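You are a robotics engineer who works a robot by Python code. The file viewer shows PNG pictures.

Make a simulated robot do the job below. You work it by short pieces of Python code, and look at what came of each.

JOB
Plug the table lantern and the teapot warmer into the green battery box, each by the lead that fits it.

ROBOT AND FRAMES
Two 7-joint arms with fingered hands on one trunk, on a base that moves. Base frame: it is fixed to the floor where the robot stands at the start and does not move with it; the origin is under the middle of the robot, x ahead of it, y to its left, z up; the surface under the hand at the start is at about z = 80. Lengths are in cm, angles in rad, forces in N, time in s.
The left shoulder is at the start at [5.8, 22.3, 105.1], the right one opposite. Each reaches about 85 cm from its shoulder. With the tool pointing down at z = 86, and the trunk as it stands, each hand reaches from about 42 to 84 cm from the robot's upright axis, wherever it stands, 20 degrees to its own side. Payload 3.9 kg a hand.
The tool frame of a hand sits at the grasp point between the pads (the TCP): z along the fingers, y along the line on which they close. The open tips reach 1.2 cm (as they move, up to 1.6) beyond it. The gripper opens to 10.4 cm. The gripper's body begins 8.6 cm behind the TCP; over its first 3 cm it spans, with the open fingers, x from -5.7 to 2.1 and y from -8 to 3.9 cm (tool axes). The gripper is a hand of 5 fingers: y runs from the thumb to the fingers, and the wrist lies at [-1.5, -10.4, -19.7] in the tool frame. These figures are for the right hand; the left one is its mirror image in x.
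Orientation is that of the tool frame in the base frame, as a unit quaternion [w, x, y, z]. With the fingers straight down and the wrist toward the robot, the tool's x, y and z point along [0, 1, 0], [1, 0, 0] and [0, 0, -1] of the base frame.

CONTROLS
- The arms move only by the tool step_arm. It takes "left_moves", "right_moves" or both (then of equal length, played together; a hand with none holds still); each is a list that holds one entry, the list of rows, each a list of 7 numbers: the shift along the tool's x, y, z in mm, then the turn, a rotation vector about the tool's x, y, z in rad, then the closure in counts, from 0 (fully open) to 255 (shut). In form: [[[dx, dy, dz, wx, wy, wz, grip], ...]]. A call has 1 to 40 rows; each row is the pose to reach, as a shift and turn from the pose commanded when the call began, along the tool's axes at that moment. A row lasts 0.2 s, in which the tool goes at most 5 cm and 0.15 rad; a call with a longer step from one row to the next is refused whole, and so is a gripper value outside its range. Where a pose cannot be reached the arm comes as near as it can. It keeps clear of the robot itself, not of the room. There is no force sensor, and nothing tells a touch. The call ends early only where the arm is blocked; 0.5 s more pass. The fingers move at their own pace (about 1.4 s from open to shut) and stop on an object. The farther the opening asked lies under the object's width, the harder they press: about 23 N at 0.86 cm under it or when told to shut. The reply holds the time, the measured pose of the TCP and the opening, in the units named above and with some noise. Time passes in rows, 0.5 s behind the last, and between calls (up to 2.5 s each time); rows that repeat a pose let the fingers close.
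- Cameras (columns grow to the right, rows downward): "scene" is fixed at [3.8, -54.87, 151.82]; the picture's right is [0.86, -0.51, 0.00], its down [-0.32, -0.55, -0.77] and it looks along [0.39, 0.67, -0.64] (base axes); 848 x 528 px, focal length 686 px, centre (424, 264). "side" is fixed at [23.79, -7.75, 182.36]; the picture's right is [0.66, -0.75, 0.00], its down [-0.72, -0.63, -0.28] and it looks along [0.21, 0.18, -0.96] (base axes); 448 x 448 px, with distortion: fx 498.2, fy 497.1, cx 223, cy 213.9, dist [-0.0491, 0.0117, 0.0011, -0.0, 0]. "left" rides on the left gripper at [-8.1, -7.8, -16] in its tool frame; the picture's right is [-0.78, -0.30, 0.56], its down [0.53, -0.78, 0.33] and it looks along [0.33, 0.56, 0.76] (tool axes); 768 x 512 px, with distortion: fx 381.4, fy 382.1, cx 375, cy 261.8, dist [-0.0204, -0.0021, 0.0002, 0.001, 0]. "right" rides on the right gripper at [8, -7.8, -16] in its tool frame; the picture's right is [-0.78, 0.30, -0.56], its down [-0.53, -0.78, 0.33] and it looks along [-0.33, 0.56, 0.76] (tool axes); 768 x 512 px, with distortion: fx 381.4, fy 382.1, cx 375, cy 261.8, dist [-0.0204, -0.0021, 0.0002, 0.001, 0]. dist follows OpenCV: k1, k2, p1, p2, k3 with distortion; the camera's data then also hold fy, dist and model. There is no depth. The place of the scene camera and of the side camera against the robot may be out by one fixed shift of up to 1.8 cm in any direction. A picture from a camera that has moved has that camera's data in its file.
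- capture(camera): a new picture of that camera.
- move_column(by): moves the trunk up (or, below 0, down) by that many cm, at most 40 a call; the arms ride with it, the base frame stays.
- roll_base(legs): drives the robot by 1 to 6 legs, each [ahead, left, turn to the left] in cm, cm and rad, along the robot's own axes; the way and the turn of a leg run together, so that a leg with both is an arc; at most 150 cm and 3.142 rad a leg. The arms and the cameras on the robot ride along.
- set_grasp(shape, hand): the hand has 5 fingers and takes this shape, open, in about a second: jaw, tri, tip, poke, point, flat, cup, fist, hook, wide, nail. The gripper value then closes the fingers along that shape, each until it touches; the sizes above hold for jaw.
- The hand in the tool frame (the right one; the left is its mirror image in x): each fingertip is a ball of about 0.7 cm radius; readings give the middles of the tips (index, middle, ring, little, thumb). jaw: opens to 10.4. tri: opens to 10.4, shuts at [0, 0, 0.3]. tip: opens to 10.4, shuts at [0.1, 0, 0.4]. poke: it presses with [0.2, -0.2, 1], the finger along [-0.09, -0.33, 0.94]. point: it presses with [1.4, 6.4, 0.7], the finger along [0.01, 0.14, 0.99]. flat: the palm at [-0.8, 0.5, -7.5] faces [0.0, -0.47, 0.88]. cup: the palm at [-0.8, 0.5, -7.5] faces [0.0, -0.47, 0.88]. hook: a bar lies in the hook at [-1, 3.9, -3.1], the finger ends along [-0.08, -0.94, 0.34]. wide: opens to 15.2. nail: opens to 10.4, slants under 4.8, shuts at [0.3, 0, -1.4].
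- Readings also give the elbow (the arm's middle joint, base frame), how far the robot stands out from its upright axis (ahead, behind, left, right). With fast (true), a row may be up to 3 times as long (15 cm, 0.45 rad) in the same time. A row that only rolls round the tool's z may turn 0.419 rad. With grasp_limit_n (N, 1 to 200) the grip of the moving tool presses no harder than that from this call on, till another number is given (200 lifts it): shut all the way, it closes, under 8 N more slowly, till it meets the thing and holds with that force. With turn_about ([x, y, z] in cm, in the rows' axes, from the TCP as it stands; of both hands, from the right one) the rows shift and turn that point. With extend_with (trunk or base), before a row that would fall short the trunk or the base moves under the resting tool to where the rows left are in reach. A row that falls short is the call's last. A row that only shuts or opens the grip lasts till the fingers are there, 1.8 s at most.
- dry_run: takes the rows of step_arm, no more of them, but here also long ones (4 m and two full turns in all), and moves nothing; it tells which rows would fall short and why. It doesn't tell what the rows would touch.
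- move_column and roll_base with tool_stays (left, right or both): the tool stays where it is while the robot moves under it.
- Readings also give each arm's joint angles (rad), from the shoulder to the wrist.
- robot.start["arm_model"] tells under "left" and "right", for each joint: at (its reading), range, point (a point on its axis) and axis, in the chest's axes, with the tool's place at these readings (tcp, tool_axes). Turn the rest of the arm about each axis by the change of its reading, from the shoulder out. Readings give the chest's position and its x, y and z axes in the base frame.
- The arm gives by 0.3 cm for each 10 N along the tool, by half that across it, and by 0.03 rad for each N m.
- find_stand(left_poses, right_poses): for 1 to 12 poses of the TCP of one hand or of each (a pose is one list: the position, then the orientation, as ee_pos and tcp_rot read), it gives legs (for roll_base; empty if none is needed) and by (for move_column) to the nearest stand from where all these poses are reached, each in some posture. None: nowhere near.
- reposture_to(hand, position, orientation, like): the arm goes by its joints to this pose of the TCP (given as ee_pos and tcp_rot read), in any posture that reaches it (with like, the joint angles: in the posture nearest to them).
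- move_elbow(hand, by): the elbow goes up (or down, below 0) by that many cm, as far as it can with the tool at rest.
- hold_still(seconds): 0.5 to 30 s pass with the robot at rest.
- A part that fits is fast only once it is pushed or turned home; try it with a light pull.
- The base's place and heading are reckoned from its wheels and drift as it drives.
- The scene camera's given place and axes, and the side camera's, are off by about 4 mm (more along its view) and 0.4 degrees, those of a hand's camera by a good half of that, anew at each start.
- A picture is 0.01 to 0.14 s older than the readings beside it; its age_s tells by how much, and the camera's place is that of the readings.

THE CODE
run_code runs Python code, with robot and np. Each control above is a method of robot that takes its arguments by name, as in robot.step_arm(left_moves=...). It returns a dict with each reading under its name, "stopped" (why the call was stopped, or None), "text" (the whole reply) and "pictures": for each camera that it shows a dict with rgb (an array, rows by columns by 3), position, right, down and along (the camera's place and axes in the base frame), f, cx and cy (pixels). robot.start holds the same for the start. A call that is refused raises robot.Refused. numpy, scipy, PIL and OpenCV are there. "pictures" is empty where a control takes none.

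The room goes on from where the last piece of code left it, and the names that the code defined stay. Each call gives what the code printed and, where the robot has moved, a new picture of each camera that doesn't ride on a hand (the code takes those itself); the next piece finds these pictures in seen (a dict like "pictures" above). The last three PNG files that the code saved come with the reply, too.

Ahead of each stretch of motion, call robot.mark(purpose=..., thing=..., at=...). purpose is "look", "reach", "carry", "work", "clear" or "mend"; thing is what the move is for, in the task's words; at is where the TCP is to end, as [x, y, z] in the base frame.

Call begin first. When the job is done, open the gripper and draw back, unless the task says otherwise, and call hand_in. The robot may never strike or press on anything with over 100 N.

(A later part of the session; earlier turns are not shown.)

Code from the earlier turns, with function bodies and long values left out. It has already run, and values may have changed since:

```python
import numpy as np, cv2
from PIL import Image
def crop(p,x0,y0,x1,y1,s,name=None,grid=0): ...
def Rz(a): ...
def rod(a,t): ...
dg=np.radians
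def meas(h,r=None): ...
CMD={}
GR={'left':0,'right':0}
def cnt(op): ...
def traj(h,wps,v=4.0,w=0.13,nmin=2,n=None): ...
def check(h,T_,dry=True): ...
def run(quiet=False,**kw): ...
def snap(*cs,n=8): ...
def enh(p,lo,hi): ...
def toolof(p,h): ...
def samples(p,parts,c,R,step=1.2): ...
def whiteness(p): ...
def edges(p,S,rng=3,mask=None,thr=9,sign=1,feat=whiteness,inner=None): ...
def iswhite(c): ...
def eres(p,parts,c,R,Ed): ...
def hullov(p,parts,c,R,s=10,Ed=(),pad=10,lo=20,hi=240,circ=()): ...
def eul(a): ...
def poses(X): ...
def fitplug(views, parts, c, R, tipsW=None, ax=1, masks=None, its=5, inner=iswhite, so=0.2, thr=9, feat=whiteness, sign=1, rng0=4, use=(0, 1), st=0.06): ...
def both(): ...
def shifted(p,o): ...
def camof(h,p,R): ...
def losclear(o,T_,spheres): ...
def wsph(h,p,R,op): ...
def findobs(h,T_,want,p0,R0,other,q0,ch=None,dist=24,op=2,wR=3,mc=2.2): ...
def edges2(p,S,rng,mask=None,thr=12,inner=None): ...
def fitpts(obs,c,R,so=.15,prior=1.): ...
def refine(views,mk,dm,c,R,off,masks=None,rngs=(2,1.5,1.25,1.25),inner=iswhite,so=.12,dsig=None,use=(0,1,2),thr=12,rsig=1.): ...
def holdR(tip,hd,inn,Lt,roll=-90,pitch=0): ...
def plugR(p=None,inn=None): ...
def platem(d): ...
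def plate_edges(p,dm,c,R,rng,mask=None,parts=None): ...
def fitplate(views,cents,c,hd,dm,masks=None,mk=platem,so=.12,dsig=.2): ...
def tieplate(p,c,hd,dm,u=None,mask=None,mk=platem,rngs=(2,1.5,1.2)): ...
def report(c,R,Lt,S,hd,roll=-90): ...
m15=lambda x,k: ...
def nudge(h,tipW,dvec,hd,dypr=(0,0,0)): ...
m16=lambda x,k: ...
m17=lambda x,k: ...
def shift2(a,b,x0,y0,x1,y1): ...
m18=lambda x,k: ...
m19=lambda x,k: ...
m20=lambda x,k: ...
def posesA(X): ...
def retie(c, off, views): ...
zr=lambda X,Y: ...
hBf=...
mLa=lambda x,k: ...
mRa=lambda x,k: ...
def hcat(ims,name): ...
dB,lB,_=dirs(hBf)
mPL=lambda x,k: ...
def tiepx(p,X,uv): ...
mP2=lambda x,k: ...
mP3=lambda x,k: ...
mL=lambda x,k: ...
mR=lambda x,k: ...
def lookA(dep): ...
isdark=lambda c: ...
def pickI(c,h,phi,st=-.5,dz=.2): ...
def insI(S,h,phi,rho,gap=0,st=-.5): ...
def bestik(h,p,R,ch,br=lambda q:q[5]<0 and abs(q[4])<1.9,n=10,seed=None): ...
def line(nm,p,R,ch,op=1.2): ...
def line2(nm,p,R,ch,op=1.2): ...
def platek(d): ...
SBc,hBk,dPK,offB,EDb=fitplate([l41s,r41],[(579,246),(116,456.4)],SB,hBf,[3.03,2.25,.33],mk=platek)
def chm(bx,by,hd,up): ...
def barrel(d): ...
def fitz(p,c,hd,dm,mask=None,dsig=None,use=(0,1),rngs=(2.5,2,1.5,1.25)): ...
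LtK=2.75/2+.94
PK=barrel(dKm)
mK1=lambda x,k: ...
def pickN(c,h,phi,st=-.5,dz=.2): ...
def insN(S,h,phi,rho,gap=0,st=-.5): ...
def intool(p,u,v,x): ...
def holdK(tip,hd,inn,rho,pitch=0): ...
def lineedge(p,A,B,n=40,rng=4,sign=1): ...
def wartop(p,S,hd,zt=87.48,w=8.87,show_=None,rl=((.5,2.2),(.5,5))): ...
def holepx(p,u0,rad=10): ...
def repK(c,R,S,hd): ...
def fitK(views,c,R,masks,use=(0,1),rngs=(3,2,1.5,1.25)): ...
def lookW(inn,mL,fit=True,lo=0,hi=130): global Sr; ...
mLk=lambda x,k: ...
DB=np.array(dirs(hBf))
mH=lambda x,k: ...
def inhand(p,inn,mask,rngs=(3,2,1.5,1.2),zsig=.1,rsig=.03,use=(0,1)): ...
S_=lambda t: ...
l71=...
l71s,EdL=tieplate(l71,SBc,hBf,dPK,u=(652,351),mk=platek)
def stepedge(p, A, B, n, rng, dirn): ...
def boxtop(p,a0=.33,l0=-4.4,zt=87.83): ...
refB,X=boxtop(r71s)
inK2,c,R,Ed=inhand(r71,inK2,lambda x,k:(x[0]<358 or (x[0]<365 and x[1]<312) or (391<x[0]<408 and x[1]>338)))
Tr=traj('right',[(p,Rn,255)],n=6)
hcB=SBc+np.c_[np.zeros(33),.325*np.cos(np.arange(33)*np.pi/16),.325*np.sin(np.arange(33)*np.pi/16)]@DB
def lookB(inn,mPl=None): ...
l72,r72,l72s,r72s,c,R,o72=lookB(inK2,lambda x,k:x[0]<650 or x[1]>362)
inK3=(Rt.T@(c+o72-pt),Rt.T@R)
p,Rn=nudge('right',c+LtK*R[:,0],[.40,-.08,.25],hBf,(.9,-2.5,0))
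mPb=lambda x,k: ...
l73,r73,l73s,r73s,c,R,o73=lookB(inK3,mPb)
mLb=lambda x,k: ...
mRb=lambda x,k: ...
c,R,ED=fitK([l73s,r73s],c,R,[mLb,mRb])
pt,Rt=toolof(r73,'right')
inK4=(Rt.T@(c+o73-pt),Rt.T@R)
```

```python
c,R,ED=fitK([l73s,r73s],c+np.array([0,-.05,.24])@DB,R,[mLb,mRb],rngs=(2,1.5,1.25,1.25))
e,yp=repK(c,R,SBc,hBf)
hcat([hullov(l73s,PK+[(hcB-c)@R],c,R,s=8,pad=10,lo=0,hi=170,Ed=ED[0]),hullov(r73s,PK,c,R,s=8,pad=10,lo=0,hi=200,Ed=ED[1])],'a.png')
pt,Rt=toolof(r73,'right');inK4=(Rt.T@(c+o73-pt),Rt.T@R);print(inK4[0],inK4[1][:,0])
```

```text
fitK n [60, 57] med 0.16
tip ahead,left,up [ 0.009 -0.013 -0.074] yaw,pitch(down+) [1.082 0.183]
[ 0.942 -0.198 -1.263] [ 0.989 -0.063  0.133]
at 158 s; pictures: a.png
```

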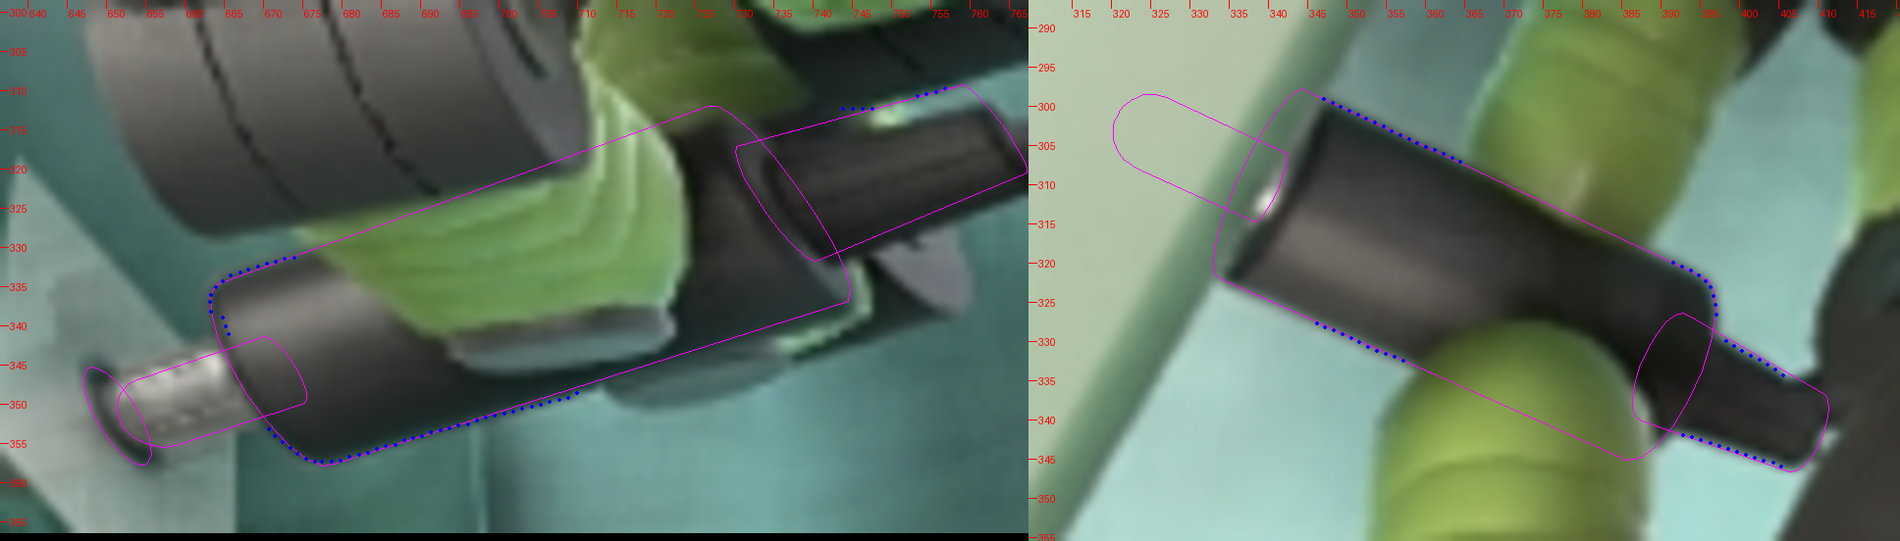

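```python
p0,Rn=CMD['right']
pa=p0+np.array([.12,0,.05])@DB;pb=pa+.68*dB
robot.mark(purpose='work',thing='push the black plug into the WARMER socket of the battery box',at=list(pa+1.3*dB))
r=run(right=[(pa,Rn,255),(pa+.25*dB,Rn,255),(pa+.5*dB,Rn,255),(pb,Rn,255)])
mPb=lambda x,k:(x[0]<644 and x[1]>338) or x[1]>368
l74,r74,l74s,r74s,c,R,o74=lookB(inK4,mPb)
crop(enh(l74,0,170),625,320,695,375,20,'b.png')
```

```text
t 159.0 stopped None
right [19.76, 10.21, 82.78] [-0.367, 0.929, 0.039, 0.013] open 0.58 
  tips [[0.42, 0.84, -1.4], [-0.97, -0.23, -5.9], [-2.54, -0.36, -6.47], [-3.73, -0.48, -7.0], [0.24, -1.04, -1.65]] 
  q [0.607, 0.084, -1.091, 1.536, 0.565, -1.628, 2.789] elbow [8.43, -24.21, 100.66]
right err [-0.173  0.018 -0.169] rot [-2. -0.  1.] mrad open 0.58
box top front 0.433 right -4.372 slopes deg [-0.299 -0.344] 50 40 sd 0.008 0.006
right tie [-0.101 -0.319  0.   ]
left tie [-0.057  0.01  -0.072] 64
by hand: tip ahead,left,up [ 0.596 -0.018  0.137] yaw,pitch(down+) [1.029 0.348]
at 159 s; pictures: scene, side, a.png, b.png
```

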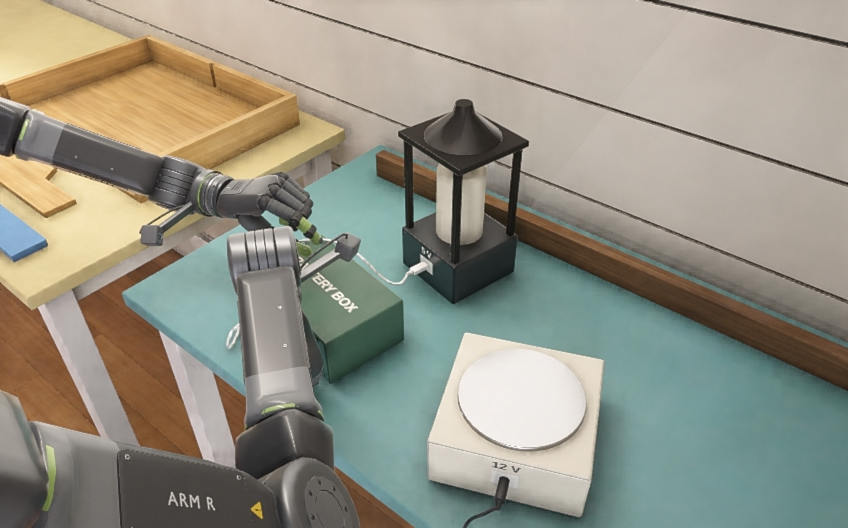

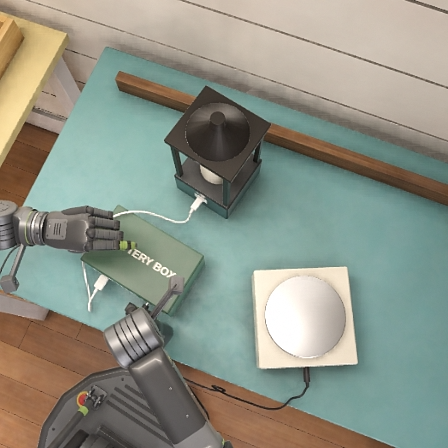

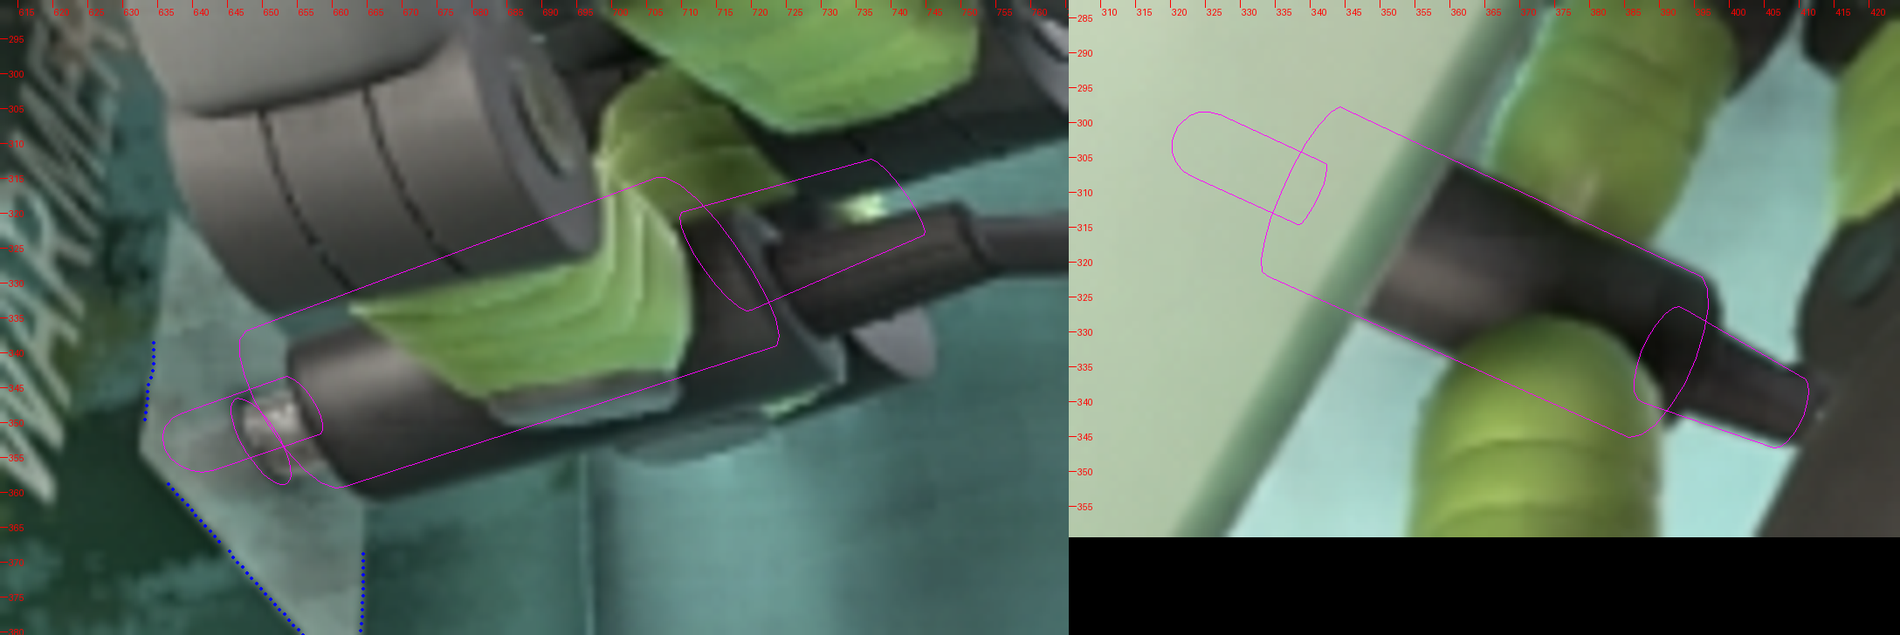

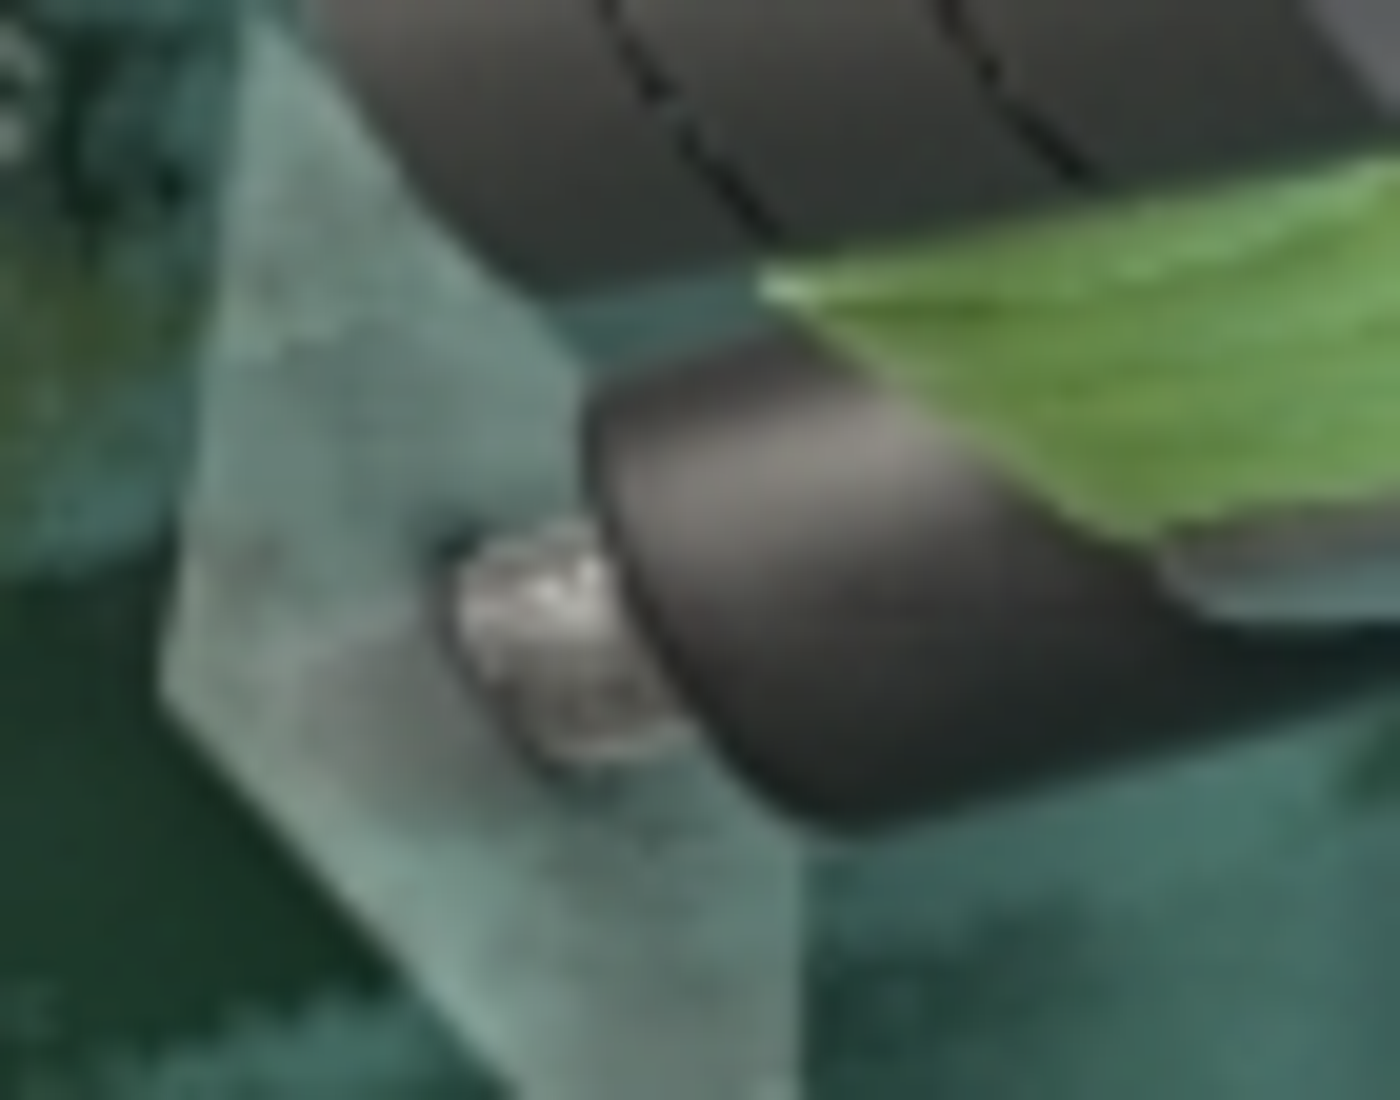

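```python
sd74=snap('side')
pc=pb+.85*dB+[0,0,.09]
r=run(right=traj('right',[(pc,Rn,255)],n=4))
l75,r75,_,_=both();sd75=snap('side')
mPb=lambda x,k:(x[0]<636 and x[1]>345) or x[1]>370
l75s,Ed=tieplate(shifted(l75,l74['position']-l74s['position']),SBc,hBf,dPK,mask=mPb,mk=lambda d:platek(d)[:1],rngs=(3,2,1.5,1.2))
cg=SBc-1.375*dB
hullov(l75s,PK[:2],cg,Rz(dg(hBf)),s=11,pad=24,lo=0,hi=150,Ed=Ed).save('a.png')
print('box shift in side cam',shift2(sd74,sd75,150,235,212,280))
```

```text
t 160.0 stopped None
right [20.43, 10.44, 82.93] [-0.367, 0.929, 0.038, 0.011] open 0.53 
  tips [[0.42, 0.84, -1.4], [-0.97, -0.23, -5.9], [-2.54, -0.36, -6.47], [-3.73, -0.48, -7.0], [0.14, -1.08, -1.58]] 
  q [0.618, 0.079, -1.082, 1.518, 0.574, -1.628, 2.777] elbow [8.56, -24.23, 101.04]
right err [-0.339  0.096 -0.109] rot [-2.  4.  1.] mrad open 0.53
box shift in side cam (array([-0.016, -0.031], dtype=float32), 0.975)
at 160 s; pictures: scene, side, a.png
```

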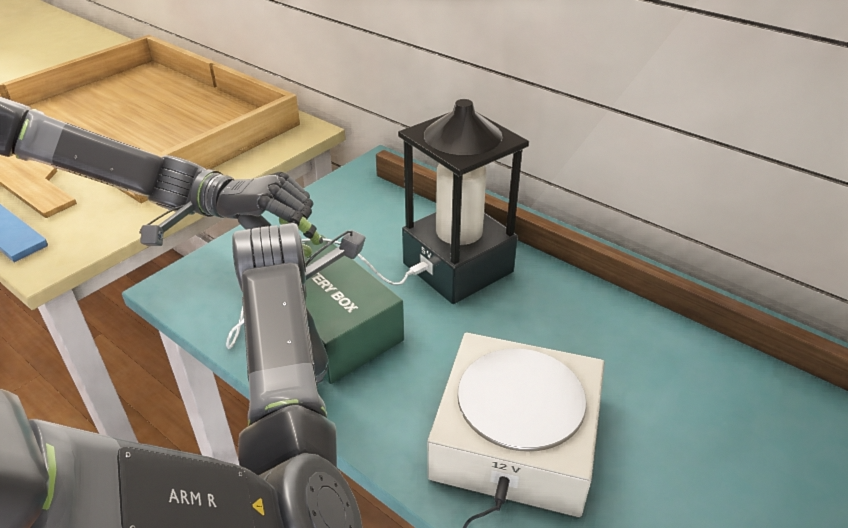

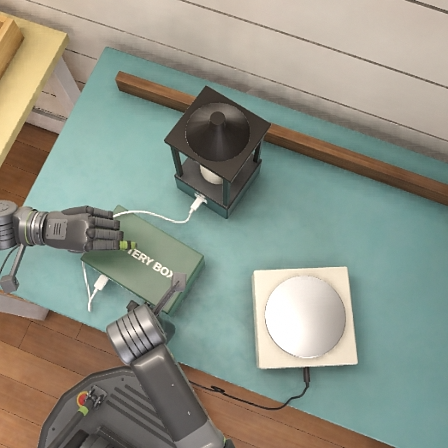

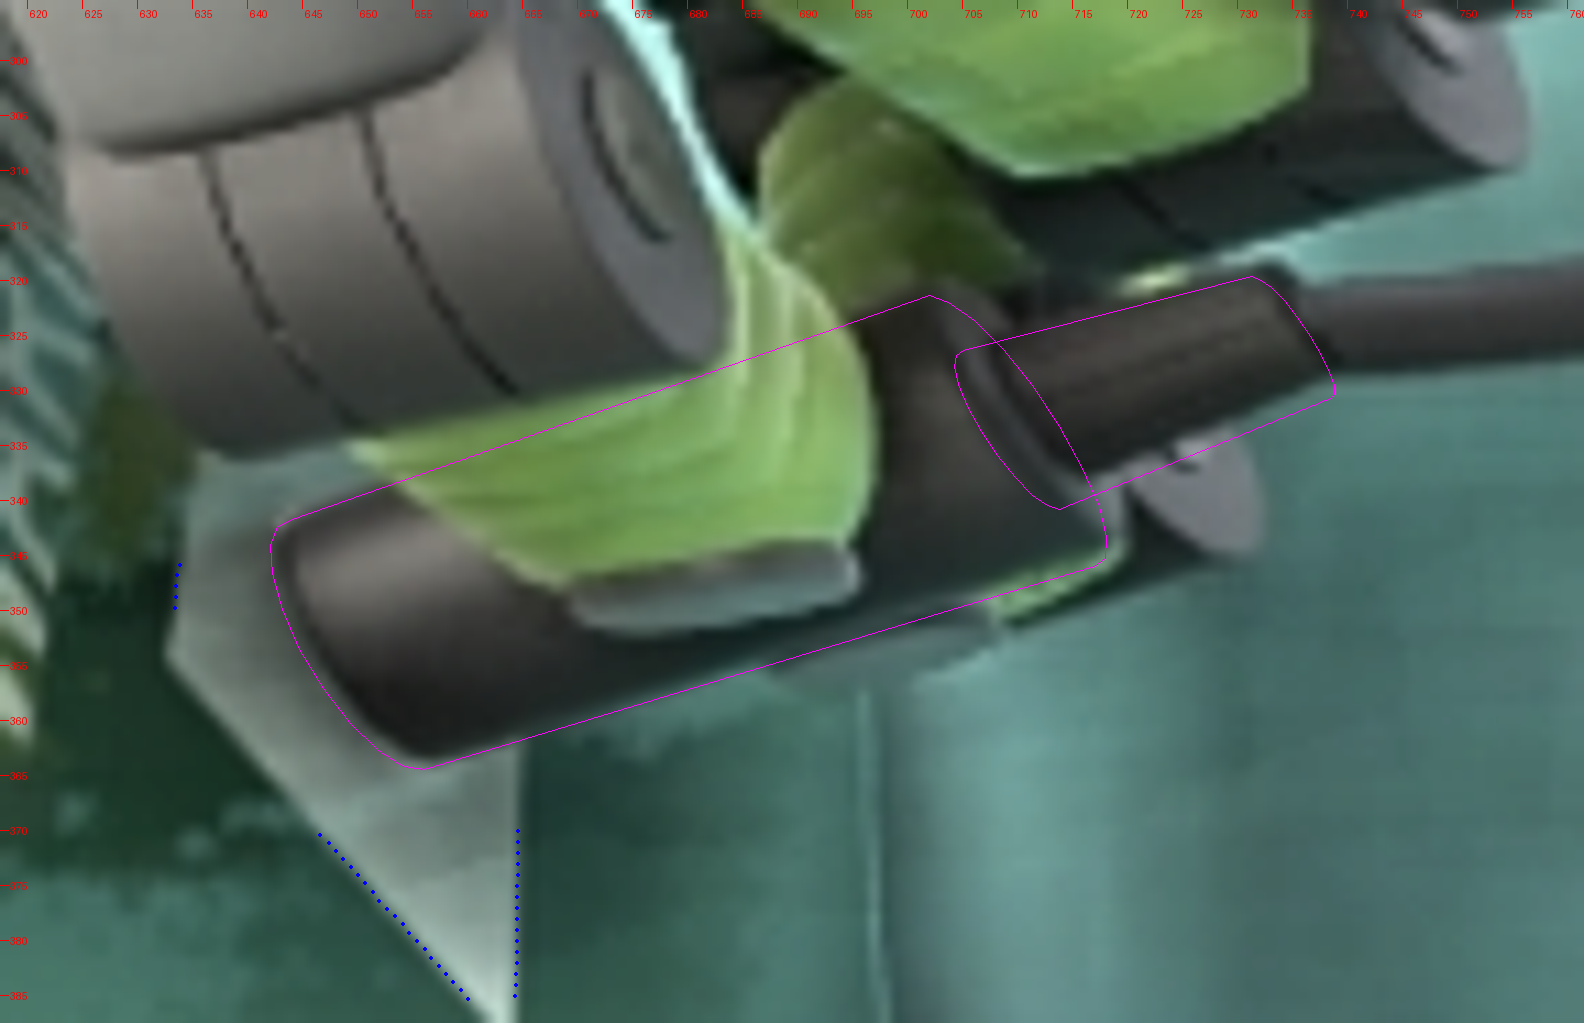

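```python
print(CMD, GR)
print(pc,Rn,dB,SBc,hBf)
l,r,tL,tR=both()
from PIL import Image
Image.fromarray(l['rgb']).save('a.png'); Image.fromarray(r['rgb']).save('b.png')
```

```text
{'left': (array([27.518, 17.904, 93.512]), array([[ 0.799,  0.266,  0.539],
       [ 0.588, -0.531, -0.61 ],
       [ 0.124,  0.804, -0.581]])), 'right': (array([20.769, 10.344, 83.039]), array([[ 0.997,  0.081, -0.004],
       [ 0.062, -0.726,  0.685],
       [ 0.053, -0.683, -0.729]]))} {'left': 200.6921587608906, 'right': 255.0}
[20.769 10.344 83.039] [[ 0.997  0.081 -0.004]
 [ 0.062 -0.726  0.685]
 [ 0.053 -0.683 -0.729]] [0.984 0.179 0.   ] [22.328  9.716 83.934] 10.316747445120637
at 160 s; pictures: a.png, b.png
```

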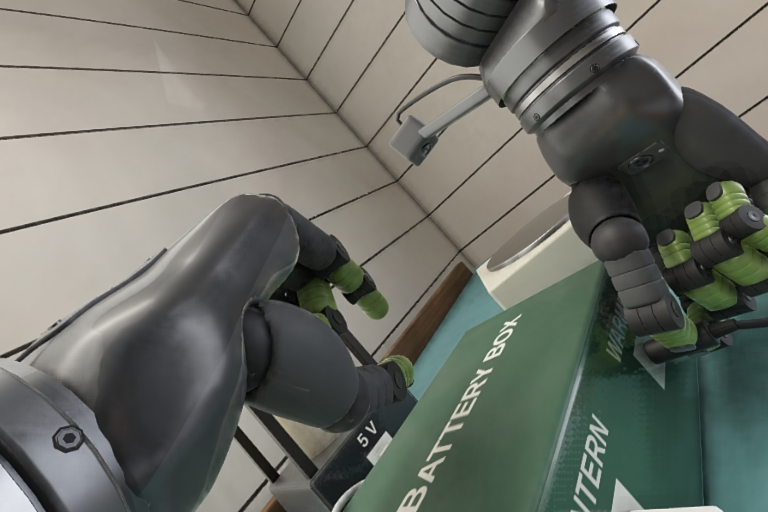

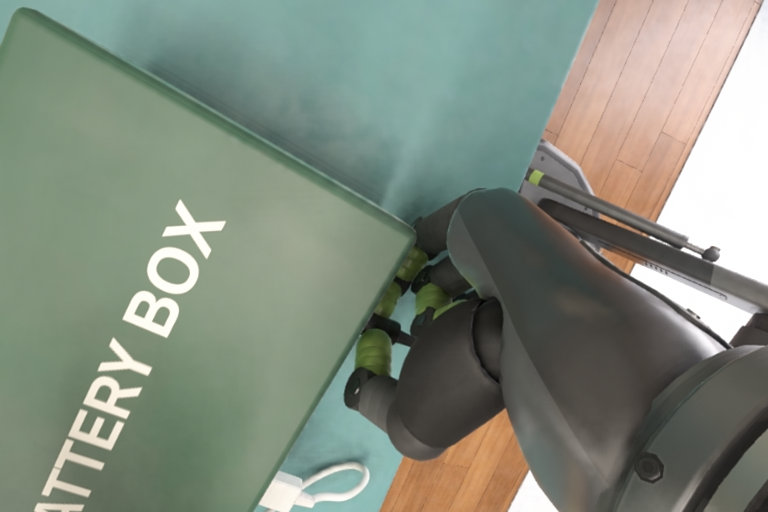

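```python
l0=l
robot.mark(purpose='work',thing='black plug into the battery box WARMER socket',at=list(pc+0.25*dB))
pc=pc+0.25*dB
r_=run(right=traj('right',[(pc,Rn,255)],n=2),grasp_limit_n=22)
l,r,tL,tR=both(); sdN=snap('side')
print('box shift',shift2(sd74,sdN,150,235,212,280))
print('left box',shift2(l0,l,430,330,540,480),'finger',shift2(l0,l,640,300,700,350), 'plug',shift2(l0,l,640,335,675,368))
ls,Ed=tieplate(shifted(l,l74['position']-l74s['position']),SBc,hBf,dPK,mask=mPb,mk=lambda d:platek(d)[:1],rngs=(3,2,1.5,1.2)); hullov(ls,PK[:2],SBc-1.375*dB,Rz(dg(hBf)),s=11,pad=24,lo=0,hi=150).save('a.png')
```

```text
t 160.8 stopped None
right [20.52, 10.34, 82.96] [-0.366, 0.93, 0.037, 0.012] open 0.53 
  tips [[0.42, 0.84, -1.4], [-0.97, -0.23, -5.9], [-2.54, -0.36, -6.47], [-3.73, -0.48, -7.0], [0.14, -1.08, -1.58]] 
  q [0.621, 0.077, -1.079, 1.51, 0.576, -1.625, 2.773] elbow [8.13, -24.49, 101.16]
right err [-0.495 -0.049 -0.079] rot [-5.  3. -2.] mrad open 0.53
box shift (array([ 0.143, -0.23 ], dtype=float32), 0.841)
left box (array([-1.217,  1.215], dtype=float32), 0.989) finger (array([-3.336,  2.403], dtype=float32), 0.938) plug (array([-2.751,  1.904], dtype=float32), 0.966)
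at 161 s; pictures: scene, side, a.png
```

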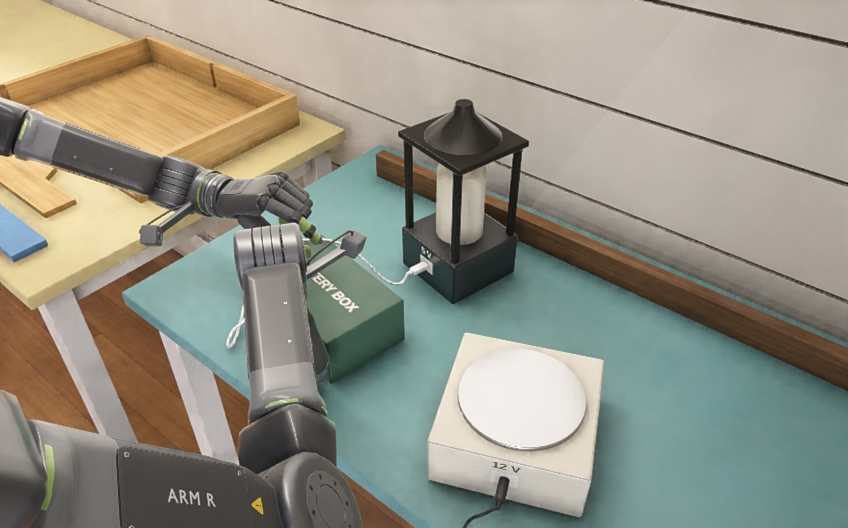

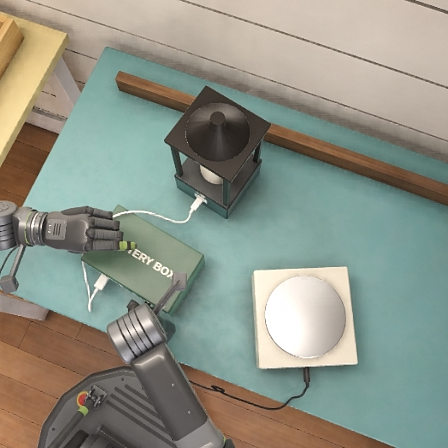

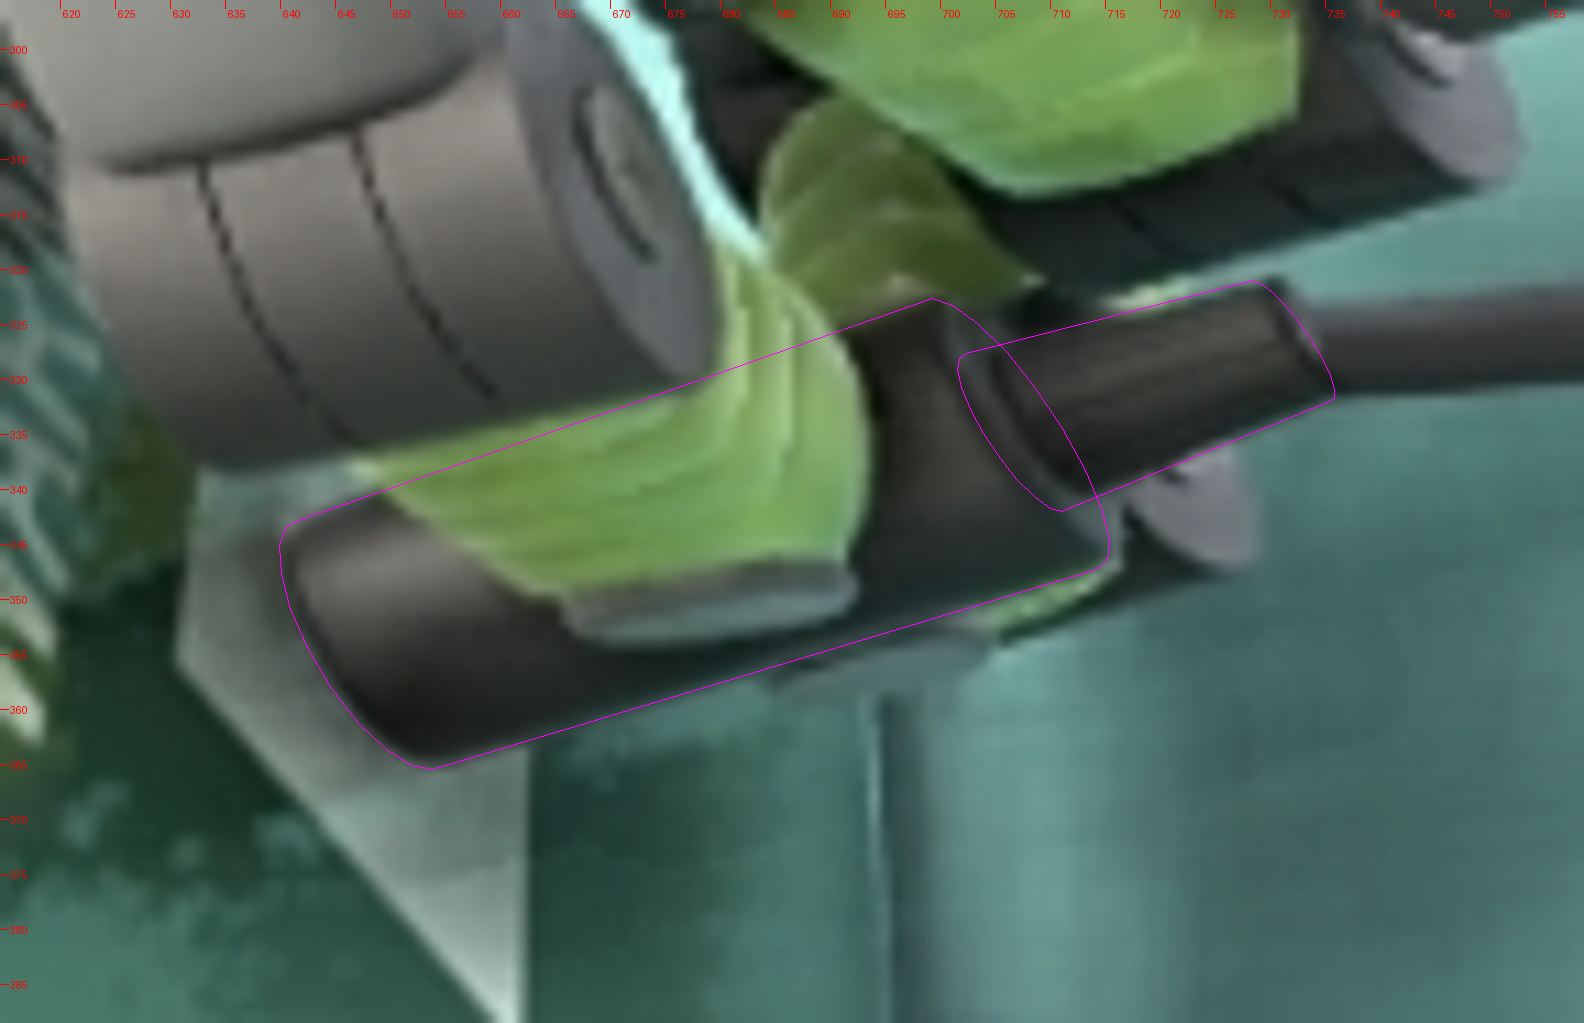

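```python
l1=l
robot.mark(purpose='work',thing='light pull on the black plug in the battery box',at=list(pc-1.0*dB))
pc=pc-0.5*dB
r_=run(right=traj('right',[(pc,Rn,255)],n=2),grasp_limit_n=4)
l2,_,_,_=both()
pc=pc-0.5*dB
r_=run(right=traj('right',[(pc,Rn,255)],n=3),grasp_limit_n=4)
l,r,tL,tR=both()
for a,b in((l1,l2),(l2,l)):
    print('left box',shift2(a,b,430,330,540,480),'finger',shift2(a,b,640,300,700,350), 'plug',shift2(a,b,636,345,660,368))
ls,Ed=tieplate(shifted(l,l74['position']-l74s['position']),SBc,hBf,dPK,mask=mPb,mk=lambda d:platek(d)[:1],rngs=(3,2,1.5,1.2)); hullov(ls,PK[:2],SBc-1.375*dB,Rz(dg(hBf)),s=11,pad=24,lo=0,hi=150).save('a.png')
```

```text
t 161.7 stopped None
right [20.49, 10.31, 82.99] [-0.368, 0.929, 0.039, 0.013] open 0.63 
  tips [[0.42, 0.84, -1.4], [-0.97, -0.23, -5.9], [-2.54, -0.36, -6.47], [-3.71, -0.5, -7.08], [0.25, -1.39, -1.48]] 
  q [0.616, 0.08, -1.08, 1.522, 0.567, -1.627, 2.777] elbow [8.37, -24.24, 101.03]
right err [-0.033  0.011 -0.049] rot [-0. -0.  1.] mrad open 0.63
t 162.6 stopped None
right [20.35, 10.24, 82.93] [-0.368, 0.929, 0.038, 0.014] open 0.69 
  tips [[0.42, 1.01, -1.46], [-0.93, -0.23, -5.58], [-2.46, -0.49, -6.37], [-3.71, -0.62, -6.93], [0.27, -1.28, -1.54]] 
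  q [0.611, 0.082, -1.08, 1.532, 0.562, -1.628, 2.782] elbow [7.88, -24.36, 100.69]
right err [ 0.319  0.03  -0.109] rot [-0. -1. -1.] mrad open 0.69
left box (array([ 0.716, -1.388], dtype=float32), 0.984) finger (array([-0.151, -2.301], dtype=float32), 0.658) plug (array([ 1.258, -1.696], dtype=float32), 0.971)
left box (array([ 0.466, -1.062], dtype=float32), 0.984) finger (array([ 2.174, -1.019], dtype=float32), 0.964) plug (array([ 1.097, -0.992], dtype=float32), 0.989)
at 163 s; pictures: scene, side, a.png
```

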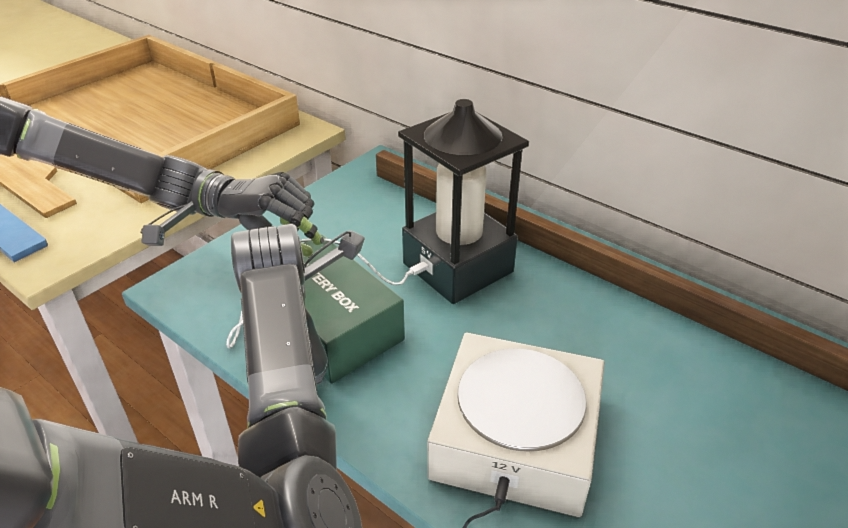

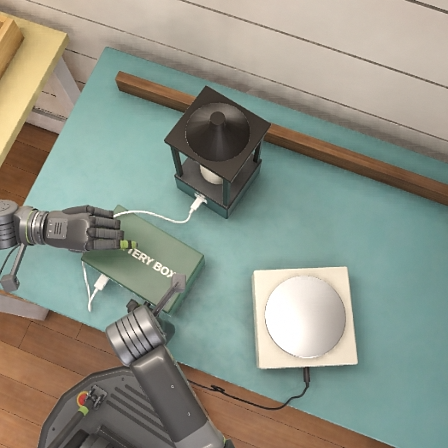

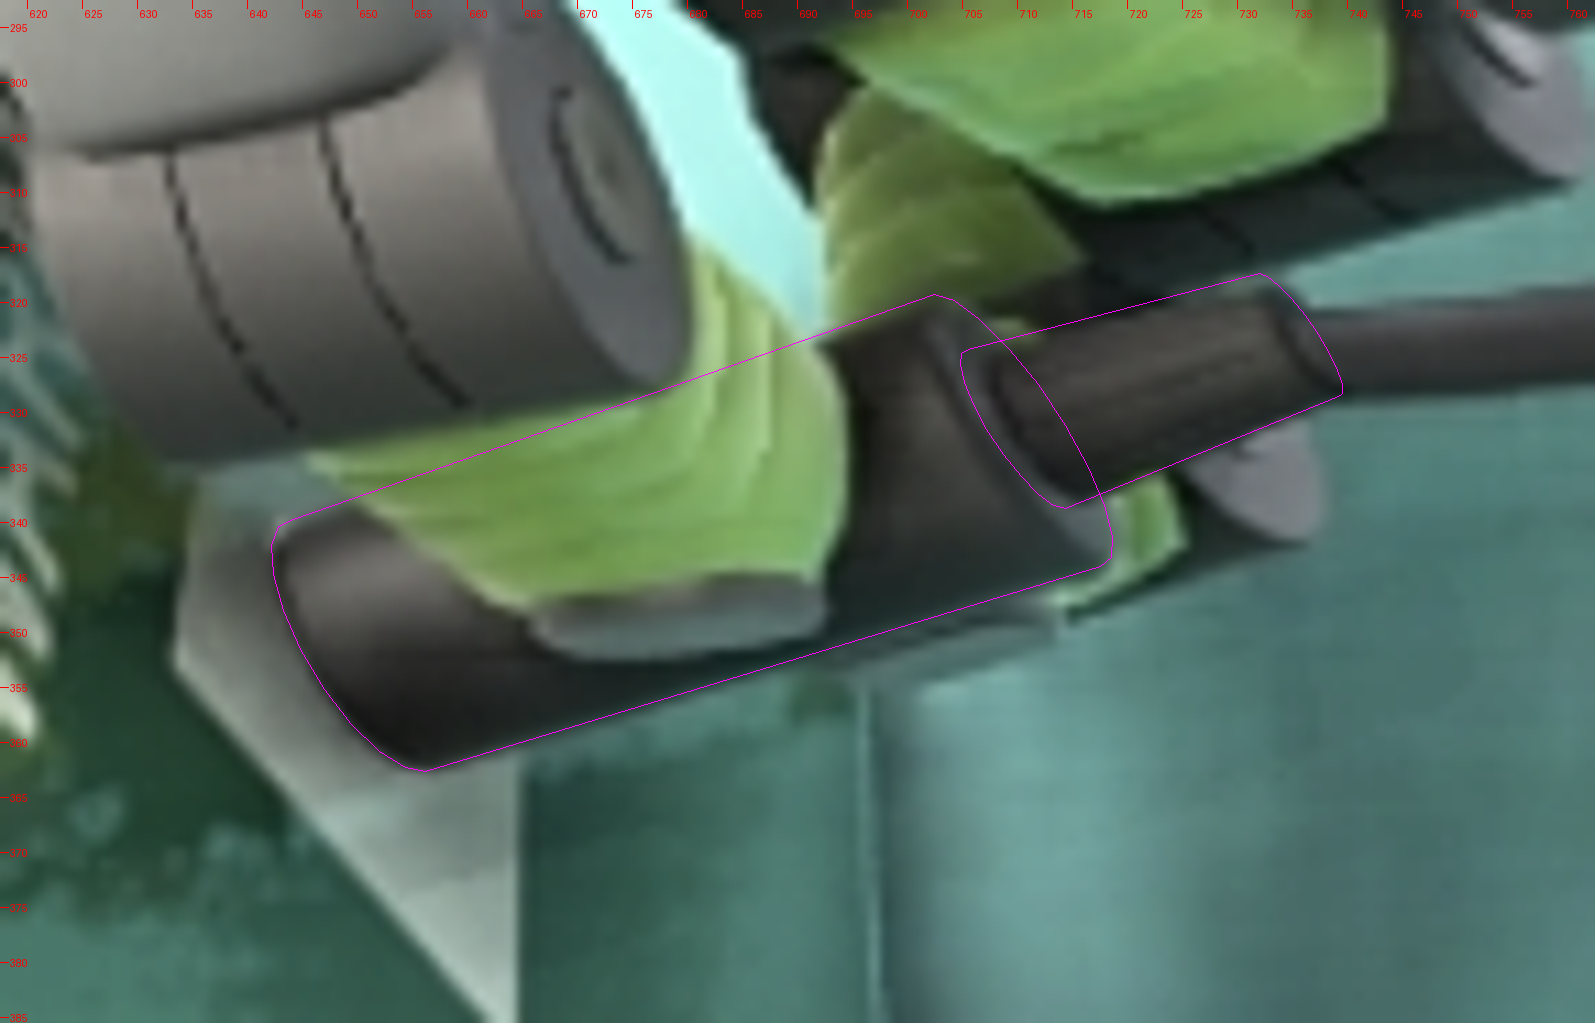

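```python
pm,Rm=meas('right'); print(pm)
p0=pc+0.3*dB
g=cnt(2.9)
Z=Rn[:,2]
T1=[(p0,Rn,g)]
sv=(CMD['right'],GR['right'])
CMD['right']=(p0,Rn);GR['right']=g
pa=p0-3*Z-0.6*dB
pb=p0-6.5*Z-1.5*dB
pe=p0-12*Z-3.5*dB+np.array([0,0,5.0])
T2=traj('right',[(pa,Rn,g),(pb,Rn,g),(pe,Rn,cnt(4.0))],v=2.5)
CMD['right'],GR['right']=sv
check('right',T1+T2)
print(pe)
pl,Rl=CMD['left']
ple=pl-7*Rl[:,2]+np.array([-2,0,6.0])
TL=traj('left',[(ple,Rl,cnt(4.0))],n=len(T2))
check('left',TL);print(ple)
```

```text
[20.35 10.24 82.93]
right 10 rows; clear {'box': (1.4, 0), 'table': (0.6, 0)} q [ 0.704  0.296 -0.964  2.087  0.84  -2.007  2.992] e 0.0 elbow [ 11.402 -30.901 103.495]
every row is in reach
right fingertips at the last pose, as now bent (base frame): [[17.6, -0.1, 97.2], [16.2, -2.1, 101.0], [14.6, -2.5, 101.6], [13.4, -3.0, 102.1], [17.3, 1.5, 98.8]]
[16.93   1.416 96.782]
left 9 rows; clear {'box': (3.9, 0)} q [ 0.815  1.291 -1.333  1.804  0.28   0.702  0.722] e 0.0 elbow [-16.52   48.942 119.897]
every row is in reach
left fingertips at the last pose, as now bent (base frame): [[22.3, 21.1, 104.9], [19.8, 25.9, 106.2], [20.5, 27.5, 106.6], [21.0, 28.8, 107.0], [21.4, 23.1, 101.9]]
[ 21.744  22.171 103.579]
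at 163 s; pictures: scene, side
```

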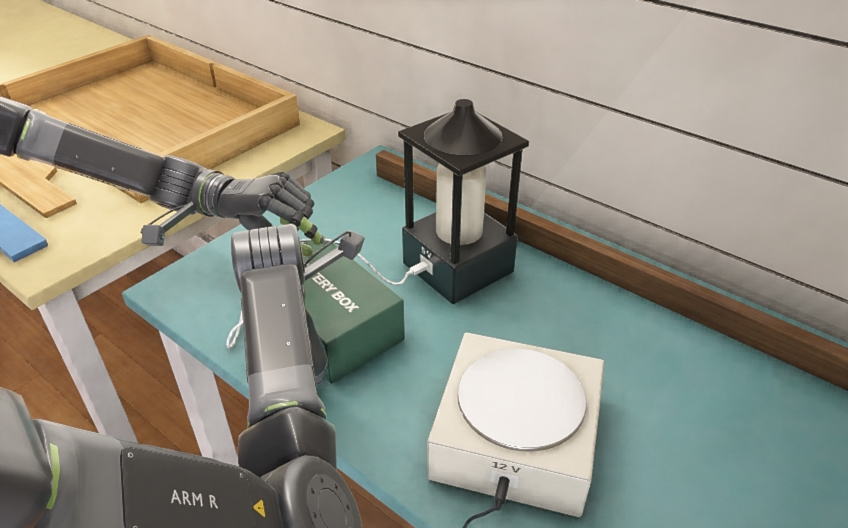

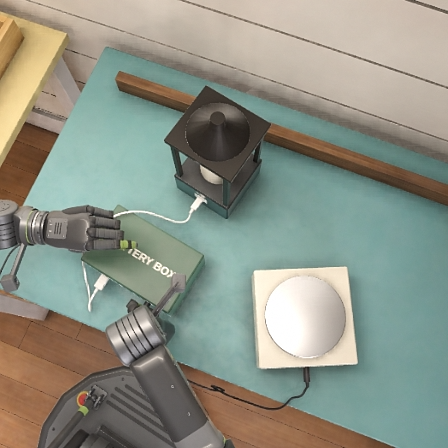

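```python
Re=rod(Rn[:,2],0.0)@Rn
pe=p0-11*Z-2.5*dB+np.array([0,0,5.0])
robot.mark(purpose='clear',thing='black plug in the battery box',at=list(pe))
r_=run(right=[(p0,Rn,g),(p0,Rn,g)],grasp_limit_n=4)
T2=traj('right',[(pa,Rn,g),(pb,Rn,g),(pe,Rn,cnt(4.0))],v=2.5)
check('right',T2,dry=False)
r_=run(right=T2)
l,r,tL,tR=both()
ls,Ed=tieplate(shifted(l,l74['position']-l74s['position']),SBc,hBf,dPK,mask=mPb,mk=lambda d:platek(d)[:1],rngs=(3,2,1.5,1.2)); hullov(ls,PK[:2],SBc-1.375*dB,Rz(dg(hBf)),s=11,pad=24,lo=0,hi=150).save('a.png')
Image.fromarray(l['rgb']).save('b.png');Image.fromarray(r['rgb']).save('c.png')
```

```text
t 163.5 stopped None
right [20.5, 10.32, 83.05] [-0.368, 0.929, 0.038, 0.014] open 1.79 
  tips [[0.29, 1.57, -1.35], [-0.89, -0.29, -5.49], [-2.53, -0.5, -6.22], [-3.73, -0.7, -6.74], [0.37, -1.88, -1.36]] 
  q [0.613, 0.079, -1.079, 1.524, 0.565, -1.628, 2.777] elbow [8.37, -24.5, 100.94]
right err [0.174 0.057 0.011] rot [-0. -1. -1.] mrad open 1.79
right 9 rows; clear {'box': (1.6, 0), 'table': (1.1, 0)} q [ 0.679  0.259 -0.937  2.032  0.788 -2.007  2.932] e 0.0 elbow [ 10.796 -29.803 102.788]
t 165.9 stopped None
right [18.25, 2.42, 96.13] [-0.367, 0.929, 0.039, 0.014] open 4.02 
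  tips [[0.13, 2.68, -1.4], [-0.85, -0.44, -4.7], [-2.48, -0.68, -5.5], [-3.57, -0.84, -6.19], [0.15, -2.8, -1.53]] 
  q [0.682, 0.255, -0.934, 2.026, 0.787, -2.009, 2.927] elbow [10.67, -29.76, 102.9]
right err [0.34  0.139 0.077] rot [-2. -2.  1.] mrad open 4.02
at 166 s; pictures: scene, side, a.png, b.png, c.png
```

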